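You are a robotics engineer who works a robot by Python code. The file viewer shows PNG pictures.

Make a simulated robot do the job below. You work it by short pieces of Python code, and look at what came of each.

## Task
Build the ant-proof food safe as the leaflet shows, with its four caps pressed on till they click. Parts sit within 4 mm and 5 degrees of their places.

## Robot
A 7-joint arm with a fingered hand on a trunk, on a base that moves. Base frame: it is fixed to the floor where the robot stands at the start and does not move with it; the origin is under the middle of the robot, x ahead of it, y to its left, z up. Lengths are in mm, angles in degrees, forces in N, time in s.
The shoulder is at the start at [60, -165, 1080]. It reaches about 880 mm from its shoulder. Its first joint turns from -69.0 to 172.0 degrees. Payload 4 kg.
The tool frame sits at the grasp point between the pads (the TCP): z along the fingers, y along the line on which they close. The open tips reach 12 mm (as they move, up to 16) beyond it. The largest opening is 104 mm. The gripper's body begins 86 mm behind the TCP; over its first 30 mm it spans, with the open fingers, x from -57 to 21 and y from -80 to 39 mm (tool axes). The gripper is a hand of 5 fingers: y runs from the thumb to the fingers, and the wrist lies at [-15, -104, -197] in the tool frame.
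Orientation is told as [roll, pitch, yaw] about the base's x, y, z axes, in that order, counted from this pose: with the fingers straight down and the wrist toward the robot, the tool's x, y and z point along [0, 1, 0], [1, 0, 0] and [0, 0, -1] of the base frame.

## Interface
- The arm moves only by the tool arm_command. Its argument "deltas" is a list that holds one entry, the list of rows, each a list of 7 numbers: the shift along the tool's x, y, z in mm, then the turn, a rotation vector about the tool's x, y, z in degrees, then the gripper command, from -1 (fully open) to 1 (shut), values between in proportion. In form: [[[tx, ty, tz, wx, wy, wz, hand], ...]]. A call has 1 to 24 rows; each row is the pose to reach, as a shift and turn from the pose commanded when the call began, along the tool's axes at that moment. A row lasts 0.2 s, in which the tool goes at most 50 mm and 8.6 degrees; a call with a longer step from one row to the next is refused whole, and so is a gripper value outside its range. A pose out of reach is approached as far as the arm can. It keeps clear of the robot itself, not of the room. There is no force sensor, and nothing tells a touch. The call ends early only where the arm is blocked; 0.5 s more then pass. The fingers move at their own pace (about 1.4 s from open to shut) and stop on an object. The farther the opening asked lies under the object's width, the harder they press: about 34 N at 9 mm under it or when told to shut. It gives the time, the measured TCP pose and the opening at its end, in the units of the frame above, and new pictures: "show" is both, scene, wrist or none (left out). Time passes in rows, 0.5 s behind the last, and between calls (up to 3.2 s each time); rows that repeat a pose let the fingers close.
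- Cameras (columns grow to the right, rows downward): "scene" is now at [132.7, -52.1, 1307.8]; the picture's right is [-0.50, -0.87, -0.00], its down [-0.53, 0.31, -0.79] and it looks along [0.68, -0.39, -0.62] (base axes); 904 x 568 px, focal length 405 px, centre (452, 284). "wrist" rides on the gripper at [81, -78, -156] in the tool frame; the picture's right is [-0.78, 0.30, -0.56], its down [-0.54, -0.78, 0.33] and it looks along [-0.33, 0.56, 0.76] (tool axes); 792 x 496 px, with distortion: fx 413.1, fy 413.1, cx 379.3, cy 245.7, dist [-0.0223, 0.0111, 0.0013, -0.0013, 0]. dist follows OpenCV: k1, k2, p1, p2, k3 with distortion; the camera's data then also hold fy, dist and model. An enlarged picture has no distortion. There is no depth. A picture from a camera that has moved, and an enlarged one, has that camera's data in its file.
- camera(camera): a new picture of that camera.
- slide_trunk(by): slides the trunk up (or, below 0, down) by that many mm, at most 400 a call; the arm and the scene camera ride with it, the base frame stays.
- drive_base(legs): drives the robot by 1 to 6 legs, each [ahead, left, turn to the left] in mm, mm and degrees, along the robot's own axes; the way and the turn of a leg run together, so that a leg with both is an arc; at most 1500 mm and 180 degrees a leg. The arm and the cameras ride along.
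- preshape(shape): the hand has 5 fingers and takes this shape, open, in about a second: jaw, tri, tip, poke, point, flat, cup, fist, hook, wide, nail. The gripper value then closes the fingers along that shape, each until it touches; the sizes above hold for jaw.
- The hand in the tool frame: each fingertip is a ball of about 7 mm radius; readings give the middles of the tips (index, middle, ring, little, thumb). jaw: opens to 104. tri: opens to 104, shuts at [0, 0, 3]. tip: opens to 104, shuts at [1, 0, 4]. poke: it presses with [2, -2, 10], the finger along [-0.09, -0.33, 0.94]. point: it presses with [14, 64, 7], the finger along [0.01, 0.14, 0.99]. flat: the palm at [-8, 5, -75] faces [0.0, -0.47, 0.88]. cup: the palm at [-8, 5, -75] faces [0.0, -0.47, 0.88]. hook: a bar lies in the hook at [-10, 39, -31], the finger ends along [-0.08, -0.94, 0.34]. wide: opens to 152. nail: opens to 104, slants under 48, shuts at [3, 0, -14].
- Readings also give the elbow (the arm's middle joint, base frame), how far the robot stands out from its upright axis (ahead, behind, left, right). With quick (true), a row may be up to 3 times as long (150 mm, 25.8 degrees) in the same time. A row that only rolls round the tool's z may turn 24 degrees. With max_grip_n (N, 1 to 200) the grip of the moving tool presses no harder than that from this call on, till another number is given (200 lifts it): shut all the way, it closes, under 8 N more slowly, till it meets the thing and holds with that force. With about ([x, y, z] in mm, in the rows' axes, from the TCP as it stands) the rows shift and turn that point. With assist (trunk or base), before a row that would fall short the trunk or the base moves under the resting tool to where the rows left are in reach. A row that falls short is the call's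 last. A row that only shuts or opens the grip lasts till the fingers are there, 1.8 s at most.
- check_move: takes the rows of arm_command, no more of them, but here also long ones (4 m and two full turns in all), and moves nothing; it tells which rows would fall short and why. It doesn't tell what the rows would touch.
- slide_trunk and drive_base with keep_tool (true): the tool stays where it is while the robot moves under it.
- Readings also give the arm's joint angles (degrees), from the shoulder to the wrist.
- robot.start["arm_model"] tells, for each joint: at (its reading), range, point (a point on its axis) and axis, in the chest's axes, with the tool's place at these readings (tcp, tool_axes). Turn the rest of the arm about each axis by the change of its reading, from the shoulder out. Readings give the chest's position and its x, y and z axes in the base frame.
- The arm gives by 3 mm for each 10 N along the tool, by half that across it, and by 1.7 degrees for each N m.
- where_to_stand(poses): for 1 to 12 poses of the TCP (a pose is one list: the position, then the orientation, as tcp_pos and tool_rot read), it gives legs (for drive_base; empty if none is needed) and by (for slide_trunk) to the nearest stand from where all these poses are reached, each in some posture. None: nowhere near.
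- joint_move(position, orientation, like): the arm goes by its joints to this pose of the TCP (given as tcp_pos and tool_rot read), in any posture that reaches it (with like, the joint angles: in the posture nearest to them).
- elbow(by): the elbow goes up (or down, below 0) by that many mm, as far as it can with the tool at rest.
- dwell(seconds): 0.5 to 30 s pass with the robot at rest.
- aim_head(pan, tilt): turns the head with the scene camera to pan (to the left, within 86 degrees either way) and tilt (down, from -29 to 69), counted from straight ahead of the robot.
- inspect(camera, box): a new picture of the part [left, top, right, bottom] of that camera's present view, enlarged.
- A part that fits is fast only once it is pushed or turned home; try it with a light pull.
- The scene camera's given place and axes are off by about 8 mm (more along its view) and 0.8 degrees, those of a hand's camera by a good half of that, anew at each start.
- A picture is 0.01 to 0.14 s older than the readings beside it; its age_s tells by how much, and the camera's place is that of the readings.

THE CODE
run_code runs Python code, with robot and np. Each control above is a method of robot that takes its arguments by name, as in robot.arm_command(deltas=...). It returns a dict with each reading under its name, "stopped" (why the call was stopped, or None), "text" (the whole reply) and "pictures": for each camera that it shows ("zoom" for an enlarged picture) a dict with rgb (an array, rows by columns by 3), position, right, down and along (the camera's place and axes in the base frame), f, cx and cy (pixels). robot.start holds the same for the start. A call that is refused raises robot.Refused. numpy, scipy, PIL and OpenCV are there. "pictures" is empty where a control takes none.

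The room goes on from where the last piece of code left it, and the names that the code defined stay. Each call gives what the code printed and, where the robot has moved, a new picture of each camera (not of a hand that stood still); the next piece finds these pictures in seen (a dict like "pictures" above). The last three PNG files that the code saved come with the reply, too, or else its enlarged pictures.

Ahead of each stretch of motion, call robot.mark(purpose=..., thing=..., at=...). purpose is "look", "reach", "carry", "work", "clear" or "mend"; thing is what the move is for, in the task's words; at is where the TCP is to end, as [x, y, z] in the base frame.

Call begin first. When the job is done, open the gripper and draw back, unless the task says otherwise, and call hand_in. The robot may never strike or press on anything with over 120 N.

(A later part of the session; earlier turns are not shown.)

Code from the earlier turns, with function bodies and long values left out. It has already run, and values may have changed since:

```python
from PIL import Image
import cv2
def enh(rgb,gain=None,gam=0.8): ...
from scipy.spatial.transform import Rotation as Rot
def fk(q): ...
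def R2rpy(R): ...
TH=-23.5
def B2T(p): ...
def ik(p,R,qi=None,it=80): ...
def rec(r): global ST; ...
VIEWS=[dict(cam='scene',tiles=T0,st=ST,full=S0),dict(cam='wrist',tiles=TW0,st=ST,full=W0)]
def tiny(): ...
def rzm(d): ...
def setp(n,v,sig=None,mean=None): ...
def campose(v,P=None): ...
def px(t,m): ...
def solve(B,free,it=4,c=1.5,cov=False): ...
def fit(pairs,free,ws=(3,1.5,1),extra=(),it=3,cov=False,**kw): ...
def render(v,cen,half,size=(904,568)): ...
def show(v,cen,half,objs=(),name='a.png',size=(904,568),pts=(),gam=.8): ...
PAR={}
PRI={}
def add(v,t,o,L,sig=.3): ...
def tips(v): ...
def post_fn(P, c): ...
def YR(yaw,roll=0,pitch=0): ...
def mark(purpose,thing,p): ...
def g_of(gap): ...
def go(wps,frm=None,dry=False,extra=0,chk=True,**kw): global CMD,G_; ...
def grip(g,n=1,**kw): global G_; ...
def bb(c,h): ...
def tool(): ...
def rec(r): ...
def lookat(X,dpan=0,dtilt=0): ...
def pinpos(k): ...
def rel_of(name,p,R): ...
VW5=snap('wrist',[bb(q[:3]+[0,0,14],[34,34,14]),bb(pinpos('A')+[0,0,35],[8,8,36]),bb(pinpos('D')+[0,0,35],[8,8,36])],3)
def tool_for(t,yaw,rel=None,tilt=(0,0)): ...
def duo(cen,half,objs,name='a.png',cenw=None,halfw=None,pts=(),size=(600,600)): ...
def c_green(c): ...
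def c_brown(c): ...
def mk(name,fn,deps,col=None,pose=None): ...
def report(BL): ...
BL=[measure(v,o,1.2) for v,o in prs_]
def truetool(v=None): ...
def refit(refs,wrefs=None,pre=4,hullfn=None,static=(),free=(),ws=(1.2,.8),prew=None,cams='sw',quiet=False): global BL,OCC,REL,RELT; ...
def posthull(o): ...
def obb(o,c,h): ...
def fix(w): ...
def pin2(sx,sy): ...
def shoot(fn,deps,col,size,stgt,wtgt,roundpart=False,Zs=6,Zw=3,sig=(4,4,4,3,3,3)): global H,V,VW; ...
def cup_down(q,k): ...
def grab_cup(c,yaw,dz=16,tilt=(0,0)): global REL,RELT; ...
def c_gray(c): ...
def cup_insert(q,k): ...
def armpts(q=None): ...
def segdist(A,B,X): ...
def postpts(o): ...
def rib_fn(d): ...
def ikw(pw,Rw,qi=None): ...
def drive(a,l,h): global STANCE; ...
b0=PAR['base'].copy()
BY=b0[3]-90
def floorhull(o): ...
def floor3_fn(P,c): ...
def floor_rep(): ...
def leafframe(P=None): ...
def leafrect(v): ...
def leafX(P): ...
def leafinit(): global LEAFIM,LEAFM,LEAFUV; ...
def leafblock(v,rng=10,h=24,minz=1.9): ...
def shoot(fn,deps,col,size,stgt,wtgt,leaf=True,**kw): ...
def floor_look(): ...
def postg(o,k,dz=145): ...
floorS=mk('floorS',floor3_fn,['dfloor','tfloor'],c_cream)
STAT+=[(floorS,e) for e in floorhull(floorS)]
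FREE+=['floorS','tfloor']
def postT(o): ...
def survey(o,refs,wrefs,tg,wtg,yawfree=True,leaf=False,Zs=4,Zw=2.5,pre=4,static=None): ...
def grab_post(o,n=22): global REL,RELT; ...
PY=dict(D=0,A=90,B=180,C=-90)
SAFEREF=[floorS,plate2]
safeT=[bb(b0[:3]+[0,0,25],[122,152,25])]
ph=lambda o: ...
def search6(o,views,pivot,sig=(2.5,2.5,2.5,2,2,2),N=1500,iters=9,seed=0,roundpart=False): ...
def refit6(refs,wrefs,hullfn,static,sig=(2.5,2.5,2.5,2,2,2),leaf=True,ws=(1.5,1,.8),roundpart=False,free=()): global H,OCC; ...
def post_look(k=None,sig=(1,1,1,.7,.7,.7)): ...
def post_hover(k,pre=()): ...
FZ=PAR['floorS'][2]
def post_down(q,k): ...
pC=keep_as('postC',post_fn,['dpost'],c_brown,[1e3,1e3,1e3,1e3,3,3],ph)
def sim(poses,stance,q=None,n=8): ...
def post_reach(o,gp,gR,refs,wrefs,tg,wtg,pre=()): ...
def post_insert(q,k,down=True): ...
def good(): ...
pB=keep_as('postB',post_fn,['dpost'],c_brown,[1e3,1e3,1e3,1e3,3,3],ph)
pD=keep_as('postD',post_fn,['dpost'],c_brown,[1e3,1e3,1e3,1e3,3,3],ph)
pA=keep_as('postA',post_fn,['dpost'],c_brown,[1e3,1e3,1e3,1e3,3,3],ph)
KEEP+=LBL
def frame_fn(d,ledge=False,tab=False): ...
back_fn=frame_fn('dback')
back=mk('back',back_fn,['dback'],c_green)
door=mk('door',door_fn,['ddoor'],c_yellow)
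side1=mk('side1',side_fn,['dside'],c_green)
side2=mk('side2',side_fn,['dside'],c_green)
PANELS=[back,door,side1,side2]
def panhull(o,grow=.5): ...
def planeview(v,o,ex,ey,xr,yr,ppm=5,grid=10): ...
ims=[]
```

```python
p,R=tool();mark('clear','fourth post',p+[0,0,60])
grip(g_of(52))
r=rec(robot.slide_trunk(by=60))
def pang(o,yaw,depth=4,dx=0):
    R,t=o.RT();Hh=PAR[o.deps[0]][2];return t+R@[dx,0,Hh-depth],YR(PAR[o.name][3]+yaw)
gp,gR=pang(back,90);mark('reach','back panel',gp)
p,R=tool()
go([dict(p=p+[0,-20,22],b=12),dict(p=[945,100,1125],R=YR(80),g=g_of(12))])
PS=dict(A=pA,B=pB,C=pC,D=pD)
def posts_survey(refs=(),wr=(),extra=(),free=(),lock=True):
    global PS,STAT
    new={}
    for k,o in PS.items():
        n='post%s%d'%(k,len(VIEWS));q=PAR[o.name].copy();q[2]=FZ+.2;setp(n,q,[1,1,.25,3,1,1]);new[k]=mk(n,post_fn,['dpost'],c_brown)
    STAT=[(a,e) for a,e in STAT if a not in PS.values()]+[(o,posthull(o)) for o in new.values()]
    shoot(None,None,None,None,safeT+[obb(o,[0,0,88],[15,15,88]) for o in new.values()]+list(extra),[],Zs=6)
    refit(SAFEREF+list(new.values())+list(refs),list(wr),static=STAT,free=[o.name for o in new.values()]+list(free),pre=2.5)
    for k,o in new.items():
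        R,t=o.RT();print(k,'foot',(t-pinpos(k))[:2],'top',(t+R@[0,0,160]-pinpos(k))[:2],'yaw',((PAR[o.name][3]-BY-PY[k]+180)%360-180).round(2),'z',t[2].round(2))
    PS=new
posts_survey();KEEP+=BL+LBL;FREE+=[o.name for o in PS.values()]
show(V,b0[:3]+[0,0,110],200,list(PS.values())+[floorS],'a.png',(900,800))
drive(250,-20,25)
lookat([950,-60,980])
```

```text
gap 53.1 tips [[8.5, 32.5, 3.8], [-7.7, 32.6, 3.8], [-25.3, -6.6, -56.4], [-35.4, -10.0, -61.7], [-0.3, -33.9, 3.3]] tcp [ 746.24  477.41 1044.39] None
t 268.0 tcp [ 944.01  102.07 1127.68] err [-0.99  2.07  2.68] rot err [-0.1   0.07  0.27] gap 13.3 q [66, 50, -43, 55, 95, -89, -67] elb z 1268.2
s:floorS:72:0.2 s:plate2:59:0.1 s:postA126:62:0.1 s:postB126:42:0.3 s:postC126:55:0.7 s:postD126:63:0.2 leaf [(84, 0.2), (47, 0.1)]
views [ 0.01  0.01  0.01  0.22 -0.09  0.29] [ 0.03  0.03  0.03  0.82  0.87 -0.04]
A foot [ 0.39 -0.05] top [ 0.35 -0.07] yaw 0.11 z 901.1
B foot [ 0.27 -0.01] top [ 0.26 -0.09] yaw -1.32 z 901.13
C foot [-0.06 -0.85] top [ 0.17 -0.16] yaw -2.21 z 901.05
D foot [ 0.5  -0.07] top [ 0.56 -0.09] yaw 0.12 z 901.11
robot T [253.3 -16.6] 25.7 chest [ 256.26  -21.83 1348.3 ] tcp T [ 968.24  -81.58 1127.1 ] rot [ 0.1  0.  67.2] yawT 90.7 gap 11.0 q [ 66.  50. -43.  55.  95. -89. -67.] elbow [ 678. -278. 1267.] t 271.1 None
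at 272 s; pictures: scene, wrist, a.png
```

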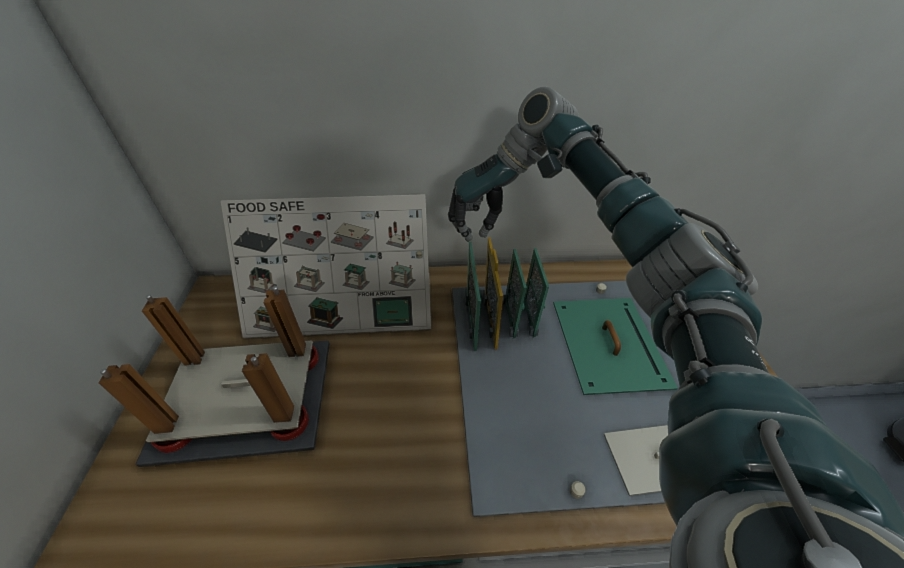

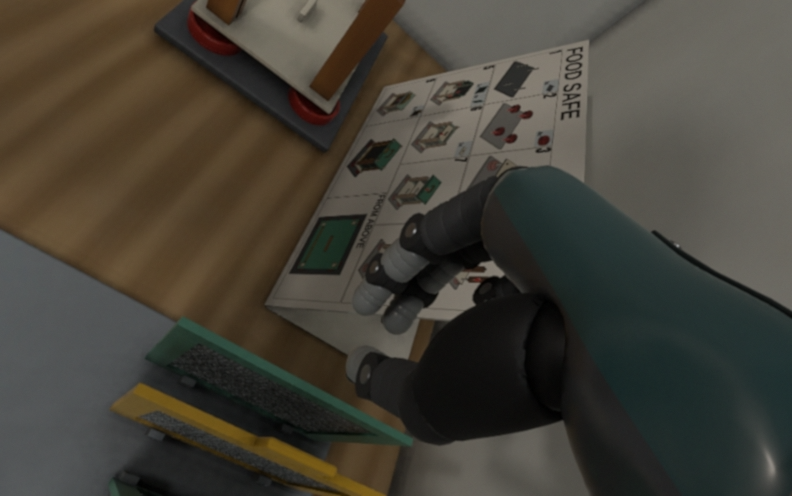

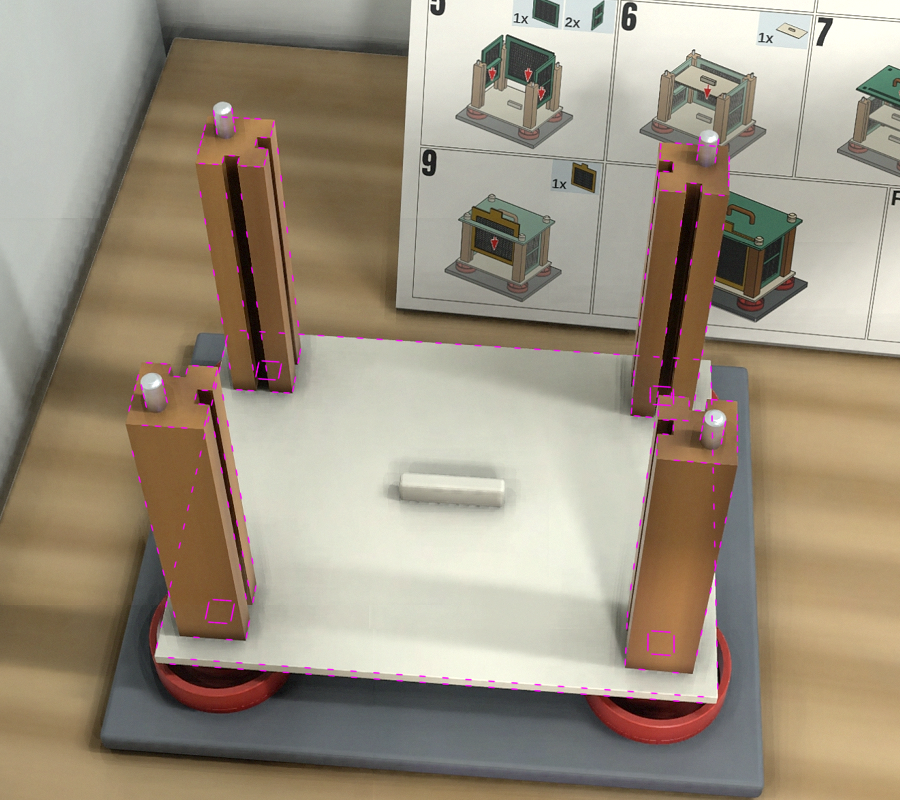

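```python
BL0=BL+LBL;V_,VW_=V,VW
MATOCC=[(o,e) for o in PANELS for e in panhull(o)]
panT=[bb([990,-150,950],[95,80,98])]
shoot(None,None,None,None,safeT+[obb(o,[0,0,88],[15,15,88]) for o in PS.values()]+panT,panT+[obb(PS['B'],[0,0,88],[15,15,88])],Zs=6)
refit(SAFEREF+PANELS,[floorS,back,door],static=STAT+MATOCC,pre=2.5)
OCC=STAT+MATOCC
KEEP=[b for b in KEEP if b.get('o') not in PS.values()]
Bq,out=fit([(v,o) for v in (V_,V) for o in PS.values()],[o.name for o in PS.values()],(1.5,1,.7));print(report(Bq));KEEP+=Bq
for k,o in PS.items():
    R,t=o.RT();print(k,'foot',(t-pinpos(k))[:2],'top',(t+R@[0,0,160]-pinpos(k))[:2],'yaw',((PAR[o.name][3]-BY-PY[k]+180)%360-180).round(2),'z',t[2].round(2))
go([dict(fix(dict(p=gp+[0,2,55],R=gR)),b=25),dict(fix(dict(p=gp+[0,1.5,19],R=gR)),v=60)])
def pan_check(os,refs=(),wrefs=()):
    shoot(None,None,None,None,panT+[bb(tool()[0],45)],[bb(tool()[0]-[0,0,50],[90,50,50])],Zs=6,leaf=True)
    refit(list(os)+list(refs),list(os)+list(wrefs),static=MATOCC,pre=2.5);pt,Rt=truetool();print('grip point in hand',Rt.T@(gp-pt),np.degrees(Rot.from_matrix(Rt.T@gR).as_rotvec()),ST['fingertips'])
pan_check(PANELS);duo(gp+[0,0,10],70,PANELS,'a.png')
```

```text
s:floorS:110:0.3 s:plate2:10:0.3 s:back:85:0.7 s:door:83:0.3 s:side1:83:0.2 s:side2:88:0.3 w:floorS:46:0.5 w:back:66:0.4 w:door:43:0.7 leaf [(88, 0.2), (70, 0.2)]
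views [ 0.01 -0.05 -0.    0.48  0.21  0.43] [ 0.01 -0.06  0.01  0.01 -1.29 -0.55]
[('s', 'postA126', 62, 0.17), ('s', 'postB126', 41, 0.28), ('s', 'postC126', 56, 0.24), ('s', 'postD126', 63, 0.23), ('s', 'postA126', 58, 0.22), ('s', 'postB126', 47, 0.17), ('s', 'postC126', 56, 0.2), ('s', 'postD126', 72, 0.19)]
A foot [ 0.28 -0.04] top [ 0.25 -0.13] yaw 0.12 z 901.18
B foot [0.38 0.06] top [ 0.36 -0.09] yaw -1.01 z 901.0
C foot [ 0.04 -0.04] top [ 0.1  -0.05] yaw -0.27 z 901.21
D foot [ 0.29 -0.06] top [ 0.35 -0.16] yaw 0.21 z 901.3
t 274.9 tcp [ 992.22  -85.24 1031.62] err [-0.42 -0.09 -0.31] rot err [-0.03  0.11  0.29] gap 11.0 q [63, 42, -43, 37, 92, -83, -81] elb z 1242.2
s:back:80:0.7 s:door:72:0.4 s:side1:83:0.1 s:side2:89:0.2 w:back:42:0.4 w:door:40:0.6 leaf [(87, 0.2), (70, 0.2)]
views [-0.01 -0.04  0.    0.68 -0.14  0.4 ] [-0.   -0.   -0.05  0.82 -0.55 -0.26]
grip point in hand [ 0.91 -1.27 18.79] [-0.02 -0.02  0.3 ] [[8.9, 13.4, 3.8], [-9.4, 12.4, 3.8], [-24.5, -6.2, -55.1], [-36.4, -7.4, -62.0], [0.8, -13.8, 3.5]]
at 275 s; pictures: scene, wrist, a.png
```

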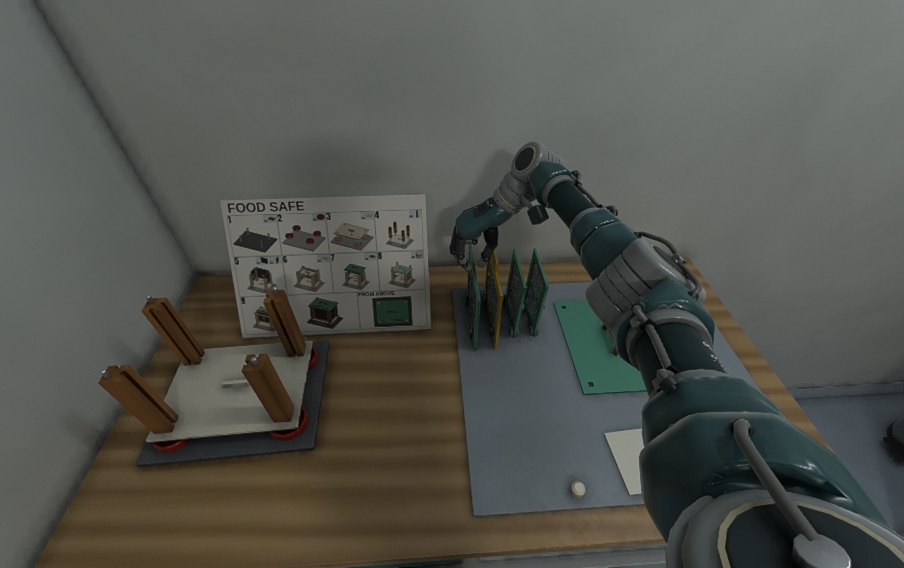

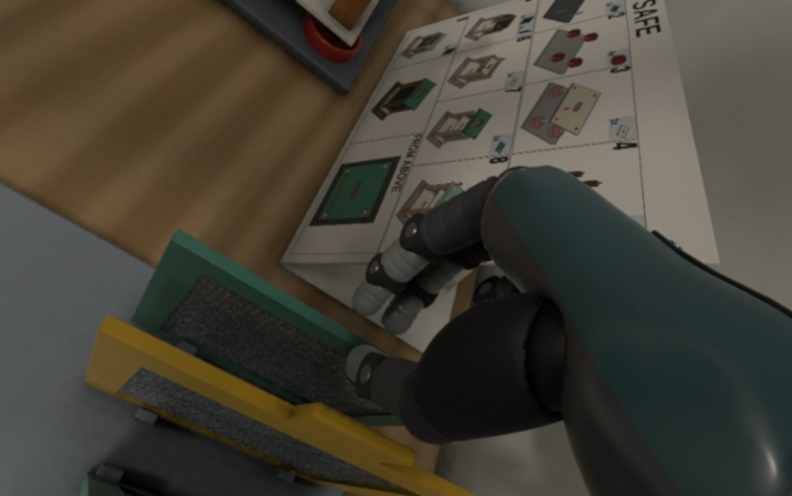

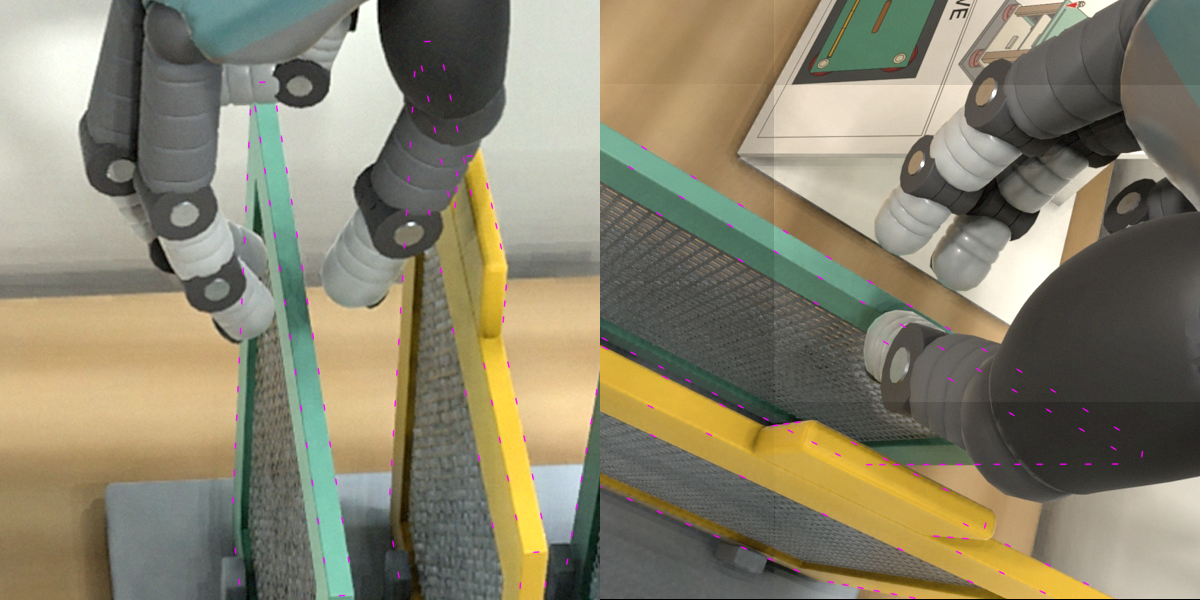

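```python
go([dict(fix(dict(p=gp+[0,1.2,-.3],R=gR)),v=40)])
pan_check(PANELS);duo(gp+[0,0,15],60,PANELS,'a.png')
pt,Rt=truetool();Image.fromarray(planeview(V,pt,Rt[:,1],Rt[:,2],(-70,60),(-75,20))).save('b.png')
```

```text
t 276.0 tcp [ 990.25  -85.74 1012.4 ] err [-1.06 -0.42 -0.13] rot err [-0.08  0.13 -0.17] gap 11.0 q [61, 42, -42, 36, 92, -82, -82] elb z 1236.8
s:back:75:0.7 s:door:68:0.4 s:side1:83:0.1 s:side2:89:0.2 w:back:43:0.6 w:door:32:0.5 leaf [(87, 0.2), (65, 0.2)]
views [-0.01 -0.04  0.01  0.72 -0.14  0.46] [ 0.03  0.03 -0.    1.42 -1.47 -1.15]
grip point in hand [-1.37 -1.29  0.95] [-0.01 -0.14 -0.2 ] [[8.9, 13.4, 3.8], [-9.4, 12.4, 3.8], [-24.5, -6.2, -55.1], [-36.4, -7.4, -62.0], [0.8, -13.8, 3.5]]
at 276 s; pictures: scene, wrist, a.png, b.png
```

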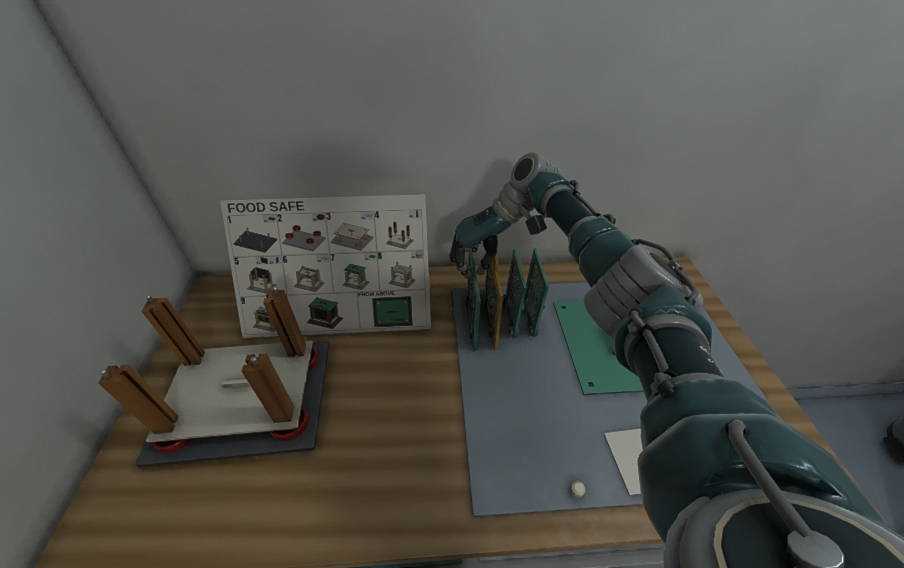

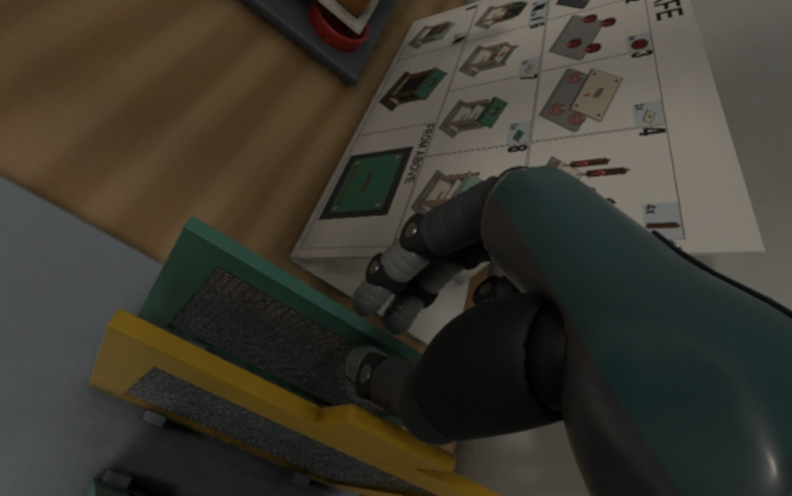

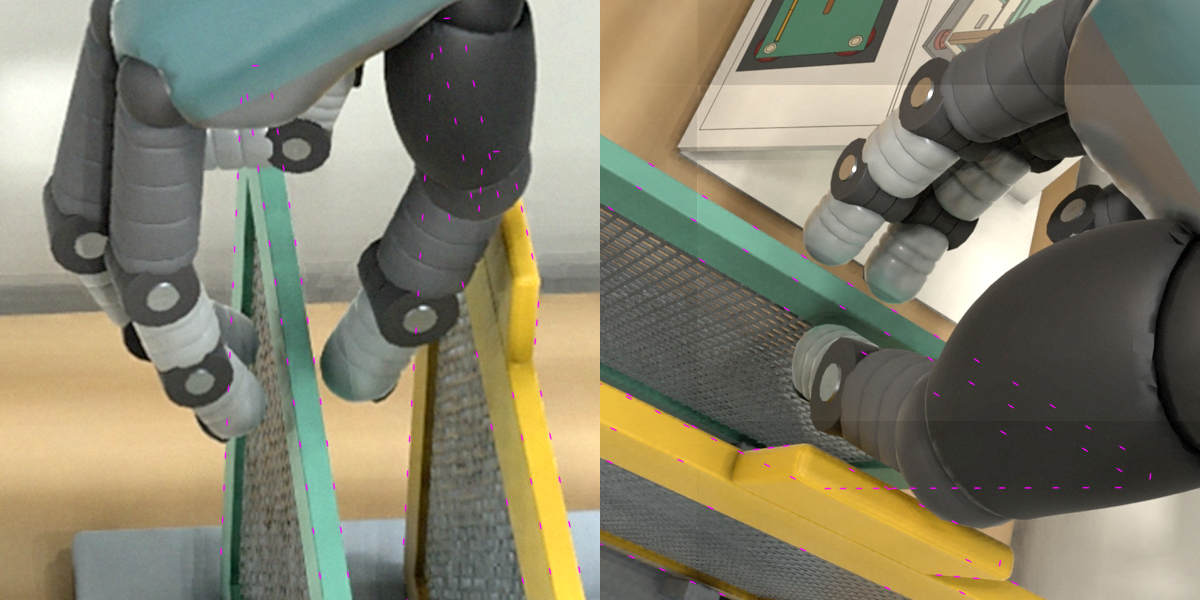

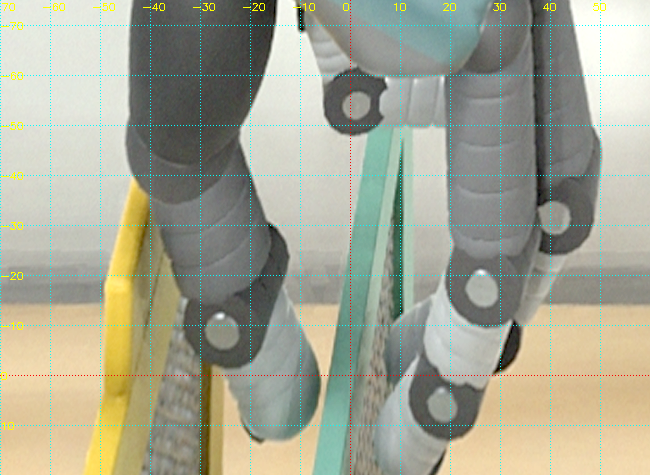

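```python
def pansz(o):
    L,T,Hh=PAR[o.deps[0]][:3];return [bb([0,0,Hh/2+5],[L/2,10,Hh/2+8])]
grip(1,max_grip_n=30);RELT=REL=rel_of('back',*truetool())
MATOCC=[(a,e) for a,e in MATOCC if a is not back]
mark('carry','back panel',(pinpos('C')+pinpos('D'))/2+[0,0,34+154])
p,R=tool();go([dict(p=p+[0,0,45],v=60)])
shoot(back_fn,['dback'],c_green,pansz(back),[],[],Zs=5,Zw=2.5)
q=refit6([door,side1,side2],[door],panhull,MATOCC,(1.5,1.5,1.5,4,2,2))
duo(q[:3]+[0,0,80],130,[H],'a.png')
```

```text
gap 2.0 tips [[7.6, 5.5, 3.6], [-7.4, 6.9, 3.3], [-25.0, -6.9, -56.8], [-36.3, -7.8, -64.3], [0.7, -8.0, 2.1]] tcp [ 990.43  -85.66 1012.1 ] None
t 278.4 tcp [ 989.29  -85.77 1059.38] err [-1.14 -0.11  2.28] rot err [-0.03 -0.09 -0.04] gap 0.0 q [63, 44, -42, 42, 92, -85, -76] elb z 1246.8
views [-0.01 -0.02  0.01  0.39 -0.03  0.35] [ 0.07 -0.03 -0.06 -0.02 -1.32  0.86]
search [ 0.18  0.49  0.93 -1.22 -0.26  3.21] 0.7
s:door:79:0.4 s:side1:81:0.1 s:side2:87:0.2 w:door:40:1.0 s:h52:76:0.5 w:h52:52:0.4 leaf [(87, 0.2), (76, 0.2)]
views [-0.01 -0.03  0.01  0.46 -0.03  0.37] [ 0.08 -0.02 -0.06 -0.06 -1.3   0.91]
part [991.47 -87.84 904.68   3.25  -1.13  -0.41] sd [0.1  0.06 0.12 0.03 0.03 0.05] in hand [ -2.96  -3.61 154.44] moved [-0.94 -2.68 -1.27] [ 1.21 -0.29 -3.24]
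at 278 s; pictures: scene, wrist, a.png
```

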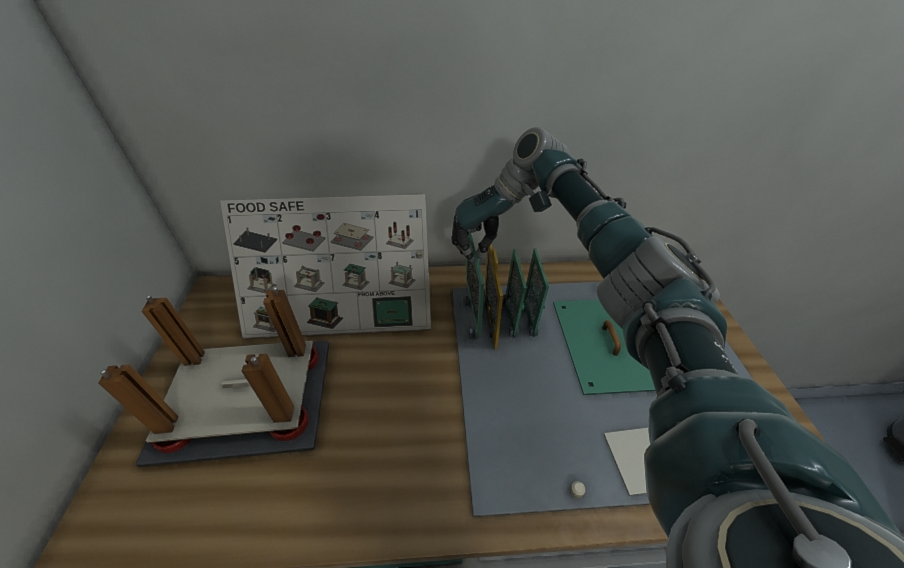

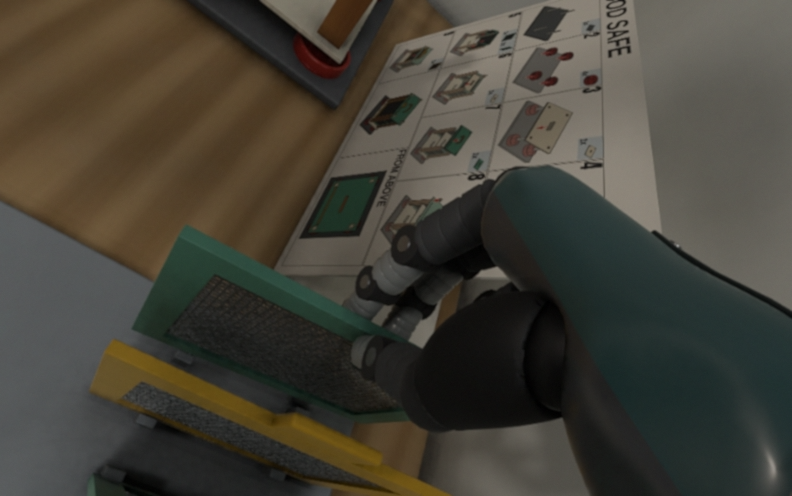

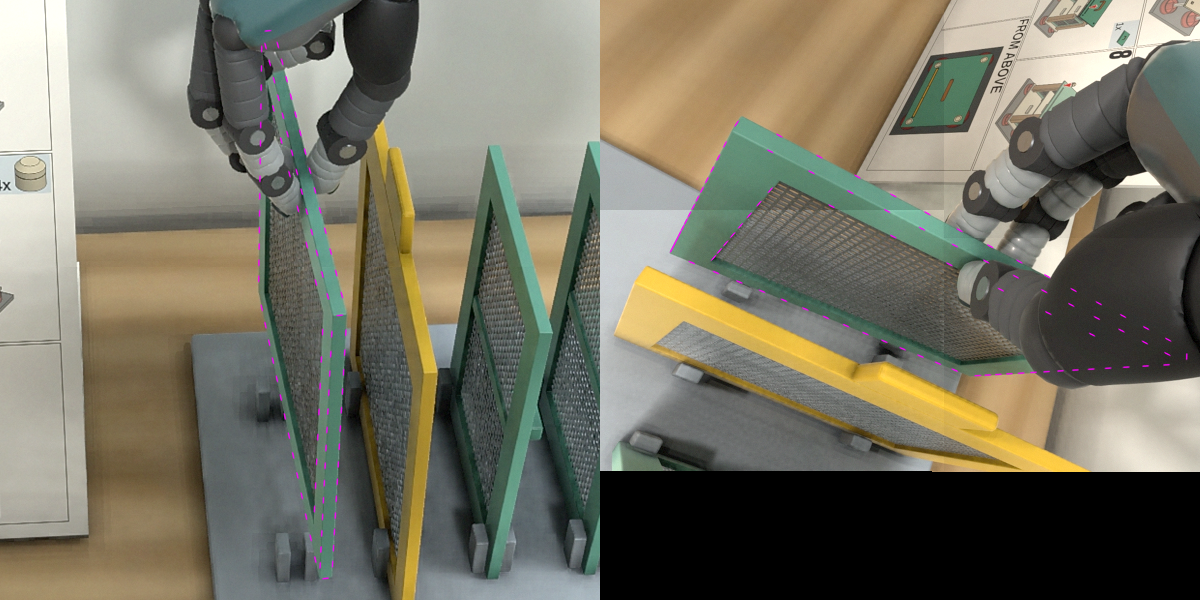

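```python
def groove(k,other):
    """middle of the groove at the post's top, 12 mm from its axis toward the other post"""
    R,t=PS[k].RT();d=R.T@(pinpos(other)-pinpos(k));e=np.array([-12,0,160.]) if abs(d[0])>abs(d[1]) else np.array([0,-12,160.]);return t+R@e
def slot(k1,k2):
    """local x runs from k1 to k2"""
    g1,g2=groove(k1,k2),groove(k2,k1);d=g2-g1;return (g1+g2)/2,np.degrees(np.arctan2(d[1],d[0])),np.linalg.norm(d)+6
sc,sy,sl=slot('D','C');print(sc,sy,sl)
p,R=tool()
go([dict(p=p+[-15,6,175],b=45,v=170),dict(tool_for([866,180,1100],sy+10.5),v=170)])
drive(250,290,15)
lookat([830,360,1060])
def pan_look(fn,dep,col,o,sig=(1,1,1,1,1,1),extra=()):
    ps=list(PS.values())
    shoot(fn,[dep],col,pansz(o),safeT+[obb(x,[0,0,150],[15,15,28]) for x in ps],[obb(x,[0,0,150],[15,15,28]) for x in ps]+[obb(floorS,[0,0,0],[125,95,0])],Zs=5.5,Zw=3)
    q=refit6(SAFEREF+ps+list(extra),None,panhull,STAT,sig);R,t=H.RT();L=PAR[dep][0];F=rzm(sy)
    print('ends (along, across, up)',[(F.T@(t+R@[e*L/2,0,0]-sc)-[e*L/2,0,0]).round(2) for e in(-1,1)],'top',(F.T@(t+R@[0,0,158]-sc)).round(2))
    return q
q=pan_look(back_fn,'dback',c_green,back,(2,2,2,3,2,2))
duo(q[:3]+[0,0,50],160,[H]+list(PS.values()),'a.png')
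```

```text
[ 891.02  379.98 1061.25] -87.89002983752725 181.87980594463085
t 284.0 tcp [ 867.39  178.94 1254.08] err [ 2.45 -1.8  -0.65] rot err [-0.04 -0.06 -0.33] gap 0.0 q [80, 28, -58, 92, 43, -103, 63] elb z 1306.7
robot T [248.1 280.6] 15.0 chest [ 252.91  277.79 1349.3 ] tcp T [ 888.56  365.75 1254.9 ] rot [  0.6  -1.1 -24.7] yawT -1.2 gap 0.0 q [  80.   28.  -58.   92.   43. -103.   63.] elbow [ 682.   83. 1305.] t 286.7 None
views [0.02 0.03 0.02 0.18 0.15 0.1 ] [ 0.03 -0.01  0.1   0.45  0.03  0.15]
search [ 3.64  0.57 -2.92  1.73  4.41 -7.92] 0.56
s:floorS:73:0.2 s:plate2:58:0.1 s:postA126:62:0.2 s:postB126:49:0.4 s:postC126:50:0.2 s:postD126:61:0.2 w:floorS:19:0.1 w:plate2:23:0.1 w:postC126:17:0.2 w:postD126:54:0.3 s:h53:83:1.1 w:h53:40:1.2 leaf [(57, 0.1), (20, 0.1)]
views [0.01 0.04 0.01 0.08 0.06 0.12] [ 0.07 -0.03  0.11  0.61  0.35  0.17]
part [ 878.96  370.87 1097.4   -95.56   -4.52    1.64] sd [0.11 0.06 0.14 0.07 0.06 0.04] in hand [  3.04 -12.2  156.47] moved [ 6.   -8.59  2.03] [4.56 1.46 7.72]
ends (along, across, up) [array([ 9.51, -0.35, 38.71]), array([  7.81, -24.42,  33.59])] top [ 14.81  -0.64 193.59]
at 288 s; pictures: scene, wrist, a.png
```

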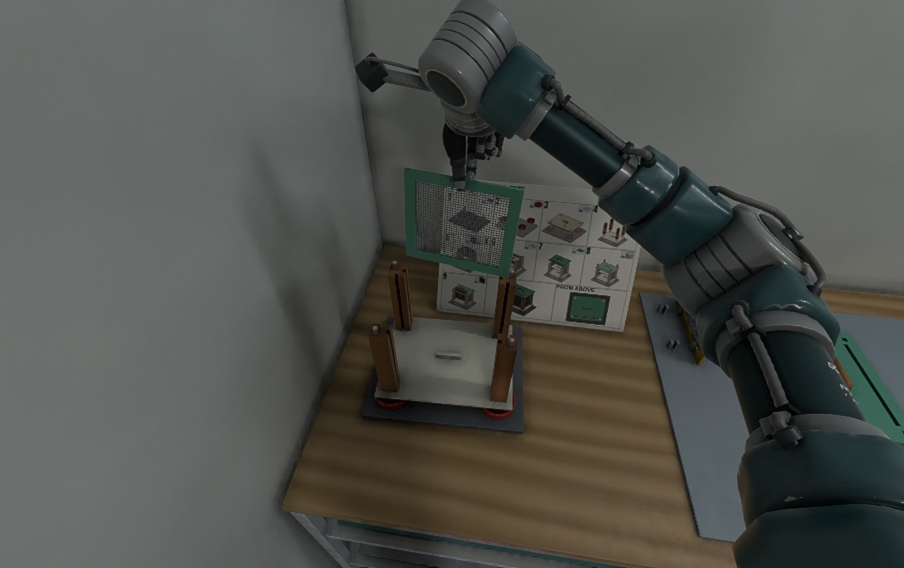

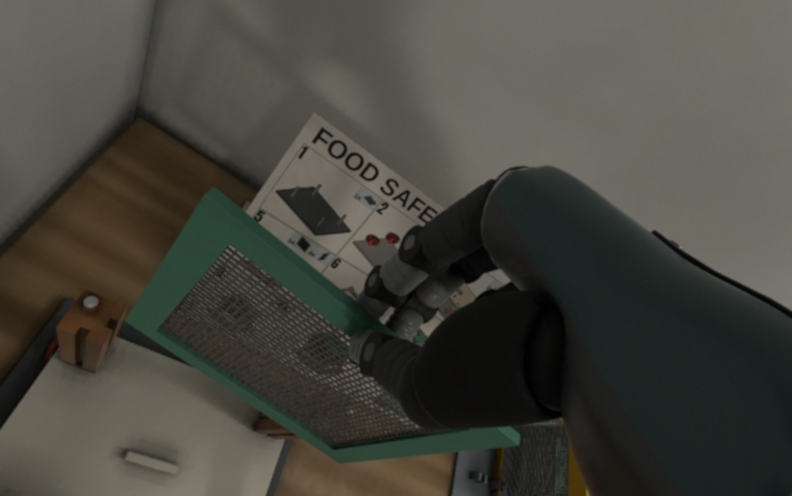

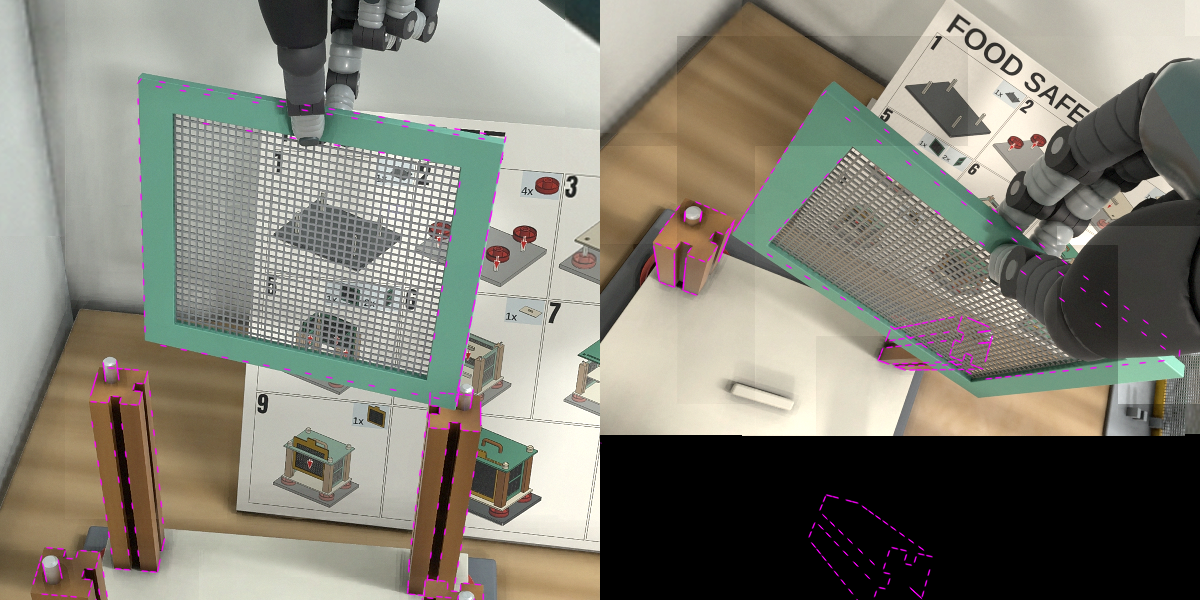

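```python
ta=render(V,q[:3]+[0,0,50],160,(600,600));tb=render(VW,q[:3]+[0,0,50],160,(600,600))
pk=lambda d,sx,sy,z:(lambda P:[[sx*P[d][0]/2,sy*P[d][1]/2,z*P[d][2]]])
PB=[];add(V,ta,H,[(pk('dback',-1,-1,1),(137,80)),(pk('dback',1,-1,1),(503,145)),(pk('dback',-1,-1,0),(146,340)),(pk('dback',1,-1,0),(457,408))],.6)
add(VW,tb,H,[(pk('dback',-1,-1,1),(226,90)),(pk('dback',-1,-1,0),(136,231)),(pk('dback',1,-1,0),(378,397)),(pk('dback',1,-1,1),(581,378))],1)
PRI[H.name]=(PAR[H.name].copy(),np.ones(6)*20)
print(solve(PB,[H.name],8,c=5),PAR[H.name])
def pan_rep():
    R,t=H.RT();L=PAR[H.deps[0]][0];F=rzm(sy)
    print('ends (along, across, up)',[(F.T@(t+R@[e*L/2,0,0]-sc)-[e*L/2,0,0]).round(2) for e in(-1,1)],'top',(F.T@(t+R@[0,0,158]-sc)).round(2))
q=refit(SAFEREF+list(PS.values()),hullfn=panhull,static=STAT,pre=0,ws=(2,1.2,.8));pan_rep();print(ST['fingertips'])
duo(q[:3]+[0,0,50],160,[H],'a.png');duo(tool()[0],35,[H],'b.png',pts=tips(V))
```

```text
{'n': 16, 'med': 0.55, 'inl': 1.0} [ 874.36  369.97 1099.5   -99.39   -5.31    0.78]
s:floorS:73:0.2 s:plate2:58:0.1 s:postA126:61:0.2 s:postB126:50:0.4 s:postC126:48:0.3 s:postD126:61:0.2 w:floorS:19:0.3 w:plate2:23:0.3 w:postC126:17:0.5 w:postD126:54:0.6 s:h53:99:0.5 w:h53:51:0.4 leaf [(57, 0.1), (20, 0.2)]
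views [ 0.    0.04  0.01 -0.02 -0.08  0.14] [ 0.14 -0.04  0.13  0.67  0.94  0.12]
part [ 872.35  370.98 1101.13  -98.7    -5.67    1.18] sd [0.08 0.06 0.11 0.04 0.04 0.03] in hand [  3.16 -18.61 152.48] moved [ 0.12 -6.41 -3.99] [ 1.21 -0.45  3.14]
ends (along, across, up) [array([ 9.93, -2.13, 41.71]), array([  6.69, -35.85,  38.05])] top [ 14.42  -4.26 197.07]
[[7.6, 8.3, 3.8], [-10.1, 6.2, 3.5], [-25.3, -2.9, -66.1], [-36.9, -6.6, -71.1], [1.7, -7.3, 2.1]]
at 288 s; pictures: a.png, b.png
```

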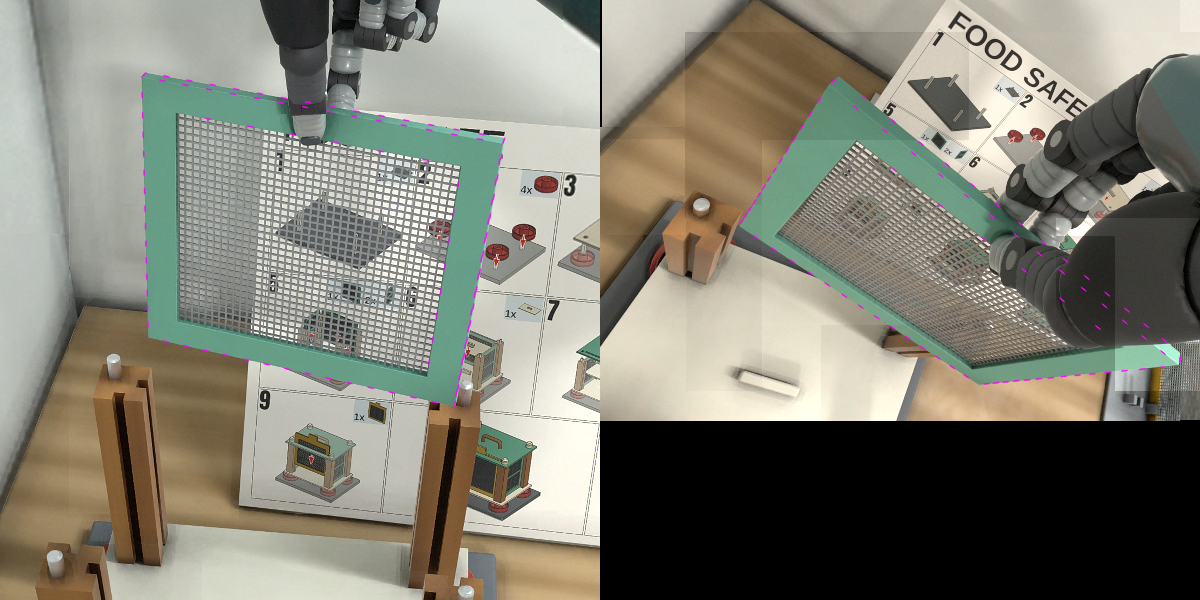

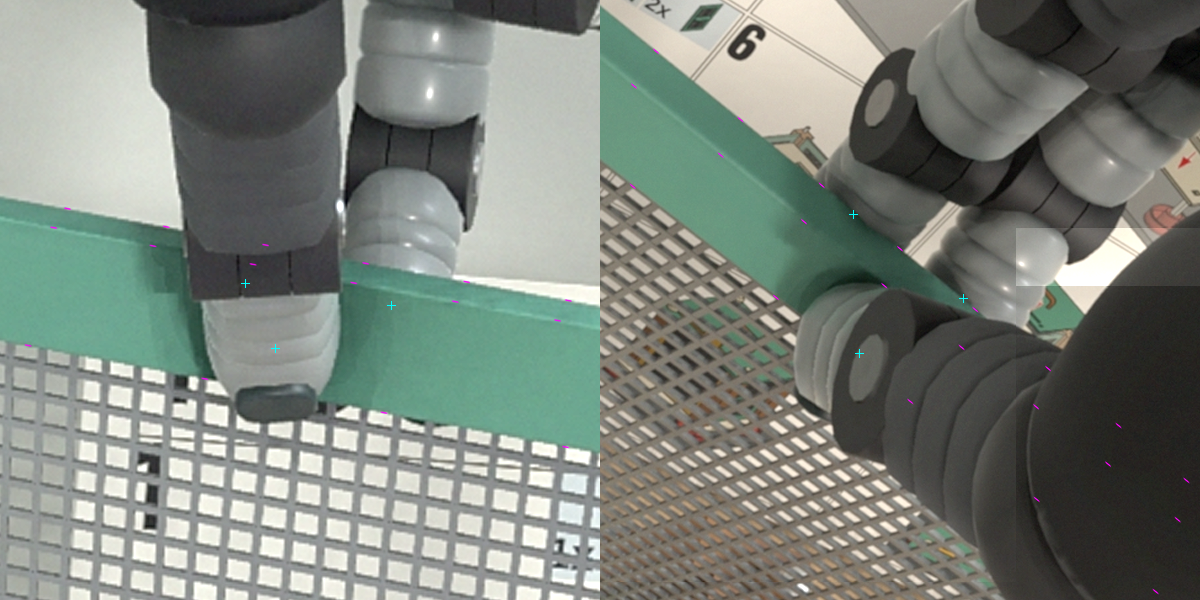

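```python
import inspect as _i
print(tool()); print(truetool())
print(REL); print(RELT)
print(slot('D','C'))
print(STAT if len(str(STAT))<2000 else [ (type(s),) for s in STAT])
print(list(PAR.keys())[-60:])
```

```text
(array([ 887.71,  366.42, 1254.02]), array([[ 0.02,  1.  ,  0.02],
       [ 1.  , -0.02,  0.01],
       [ 0.01,  0.02, -1.  ]]))
(array([ 887.54,  365.72, 1253.93]), array([[ 0.02,  1.  ,  0.02],
       [ 1.  , -0.02,  0.01],
       [ 0.01,  0.02, -1.  ]]))
(array([[-0.99, -0.13, -0.02],
       [-0.13,  0.98,  0.11],
       [ 0.01,  0.12, -0.99]]), array([  2.85, -18.42, 152.59]))
(array([[-0.99, -0.13, -0.02],
       [-0.13,  0.98,  0.12],
       [ 0.01,  0.12, -0.99]]), array([  3.16, -18.61, 152.48]))
(array([ 891.02,  379.98, 1061.25]), np.float64(-87.89002983752725), np.float64(181.87980594463085))
[(<class 'tuple'>,), (<class 'tuple'>,), (<class 'tuple'>,), (<class 'tuple'>,), (<class 'tuple'>,), (<class 'tuple'>,), (<class 'tuple'>,), (<class 'tuple'>,), (<class 'tuple'>,)]
['h44', 'v106', 'v107', 'h45', 'v108', 'v109', 'h46', 'v110', 'v111', 'postD', 's15', 'post2_112', 'v112', 'v113', 'v114', 'v115', 's16', 'h47', 'v116', 'v117', 'h48', 'v118', 'v119', 'h49', 'v120', 'v121', 'h50', 'v122', 'v123', 'h51', 'v124', 'v125', 'postA', 'dback', 'dside', 'ddoor', 'back', 'door', 'side1', 'side2', 'postA126', 'postB126', 'postC126', 'postD126', 'v126', 'v127', 's17', 'v128', 'v129', 'v130', 'v131', 'v132', 'v133', 'h52', 'v134', 'v135', 's18', 'h53', 'v136', 'v137']
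at 288 s; pictures: none, as the robot has not moved
```

```python
sc,sy,sl=slot('D','C')
w1=tool_for([sc[0],sc[1],sc[2]+20],sy);w2=tool_for([sc[0],sc[1],sc[2]+8],sy);w3=tool_for([sc[0],sc[1],901],sy)
print(w1,w2,w3)
print(Rot.from_matrix(w1['R']@YR(0).T).as_rotvec(degrees=True))
go([w1,w2,w3],dry=True)
print(ST['joints'] if 'joints' in ST else ST.keys())
from PIL import Image
Image.fromarray(robot.camera(camera='wrist')['pictures']['wrist']['rgb']).save('w.png')
Image.fromarray(robot.camera(camera='scene')['pictures']['scene']['rgb']).save('s.png')
```

```text
{'p': array([ 891.67,  380.97, 1234.97]), 'R': array([[-0.16,  0.98,  0.12],
       [ 0.99,  0.17, -0.  ],
       [-0.02,  0.11, -0.99]])} {'p': array([ 891.67,  380.97, 1222.97]), 'R': array([[-0.16,  0.98,  0.12],
       [ 0.99,  0.17, -0.  ],
       [-0.02,  0.11, -0.99]])} {'p': array([ 891.67,  380.97, 1054.72]), 'R': array([[-0.16,  0.98,  0.12],
       [ 0.99,  0.17, -0.  ],
       [-0.02,  0.11, -0.99]])}
[-0.84 -6.68  9.52]
9 every row is in reach
fingertips at the last pose, as now bent (base frame): [[981.0, -2.0, 1052.0], [975.0, -18.0, 1053.0], [954.0, -27.0, 1121.0], [949.0, -38.0, 1126.0], [965.0, -4.0, 1052.0]]
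dict_keys(['stopped', 'time', 'tcp_pos', 'tool_rot', 'finger_gap', 'shape', 'fingertips', 'joint angles', 'elbow', 'trunk travel left (down, up)', 'robot x, y, heading', 'stands out', 'chest position', 'chest axes', 'head pan, tilt'])
at 288 s; pictures: scene, wrist, w.png, s.png
```

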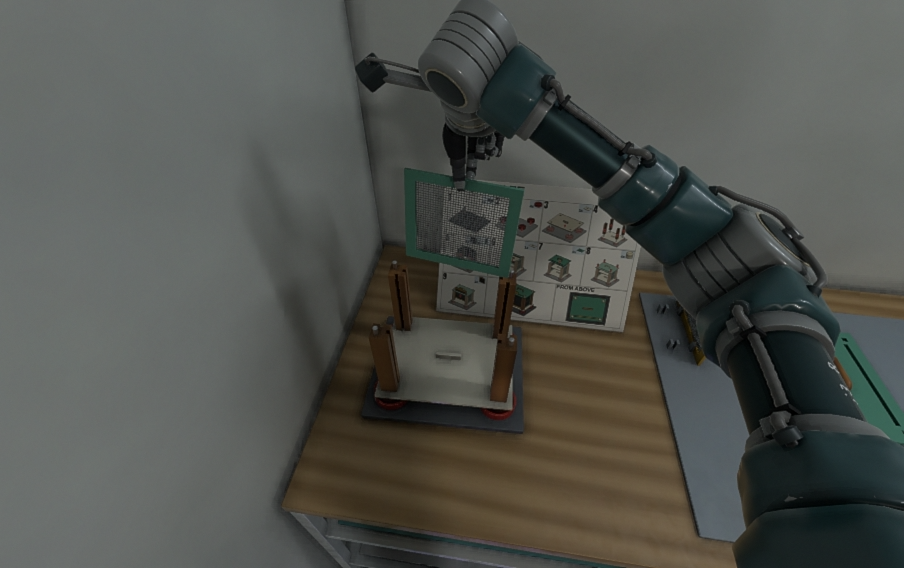

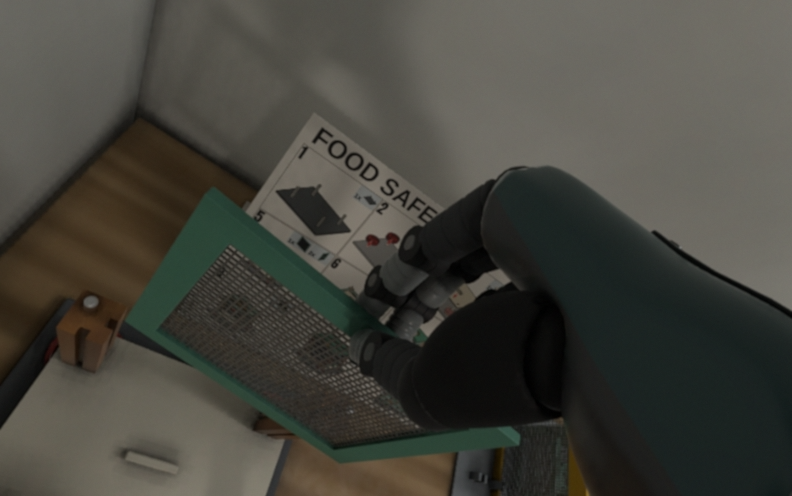

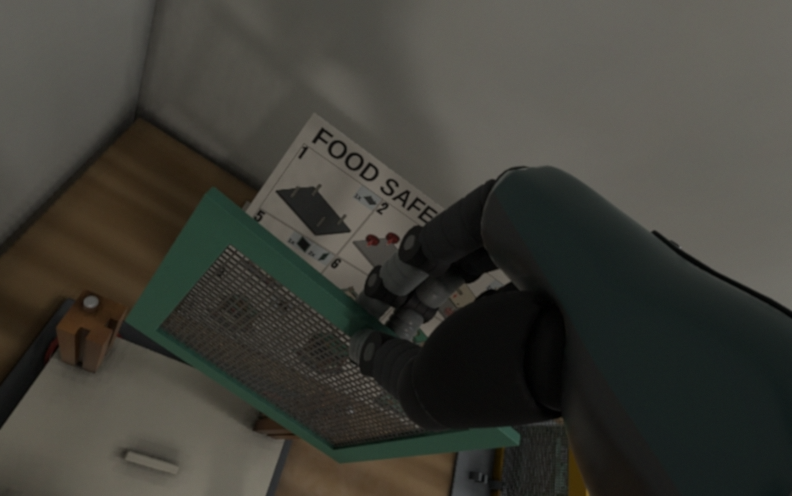

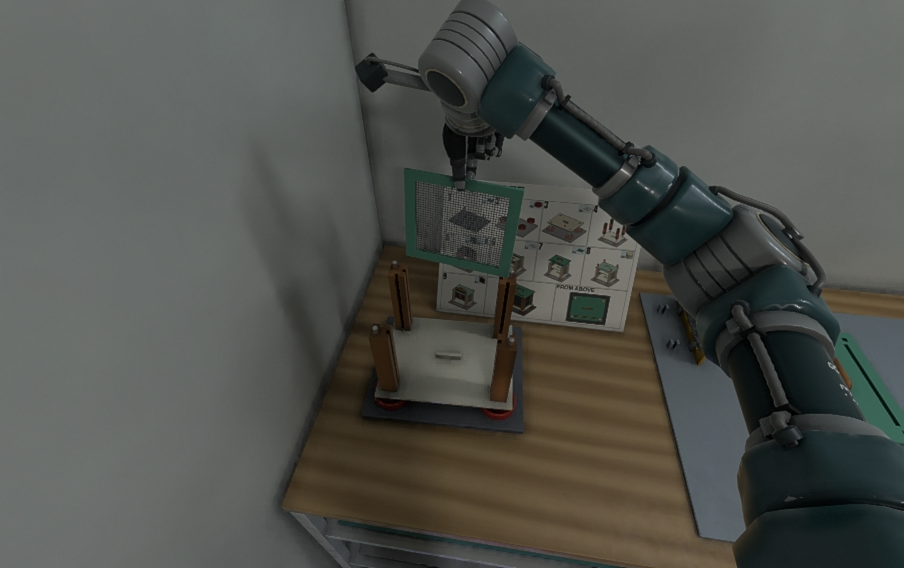

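```python
mark('carry','back panel',w3['p'])
go([dict(w1,v=40),dict(w2,v=25)])
q=pan_look(back_fn,'dback',c_green,back,sig=(2.5,2.5,1.5,2,2,1.5))
print(q); report(BL)
duo(sc+[0,0,70],130,[H]+list(PS.values()),cenw=sc+[0,0,60],halfw=130)
```

```text
t 290.8 tcp [ 891.75  382.19 1223.69] err [0.08 1.21 0.72] rot err [ 0.02  0.01 -0.27] gap 0.0 q [76, 29, -61, 96, 39, -93, 57] elb z 1288.3
views [ 0.01  0.01 -0.    0.16  0.03  0.19] [-0.05  0.01  0.05  0.82 -0.05  0.31]
search [ 3.3  -0.49 -1.92 -3.53 -0.45  1.81] 0.28
s:floorS:73:0.2 s:plate2:58:0.2 s:postA126:62:0.2 s:postB126:48:0.3 s:postC126:55:0.2 s:postD126:63:0.2 w:floorS:16:0.1 w:plate2:24:0.2 w:postC126:53:0.2 w:postD126:56:0.4 s:h54:38:0.6 w:h54:11:0.6 leaf [(55, 0.1), (24, 0.3)]
views [ 0.01  0.01 -0.    0.23  0.05  0.18] [-0.06  0.03  0.05  0.72 -0.08  0.3 ]
part [ 895.59  370.67 1070.88  -84.99    0.58   -3.72] sd [0.14 0.11 0.21 0.12 0.07 0.06] in hand [ -7.59 -15.83 152.47] moved [-10.75   2.78  -0.01] [-0.43 -3.23 -3.65]
ends (along, across, up) [array([ 9.78, -0.26,  3.83]), array([ 9.18,  8.72, 15.43])] top [ -0.68   2.1  167.29]
[ 895.59  370.67 1070.88  -84.99    0.58   -3.72]
at 291 s; pictures: scene, wrist, a.png
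```

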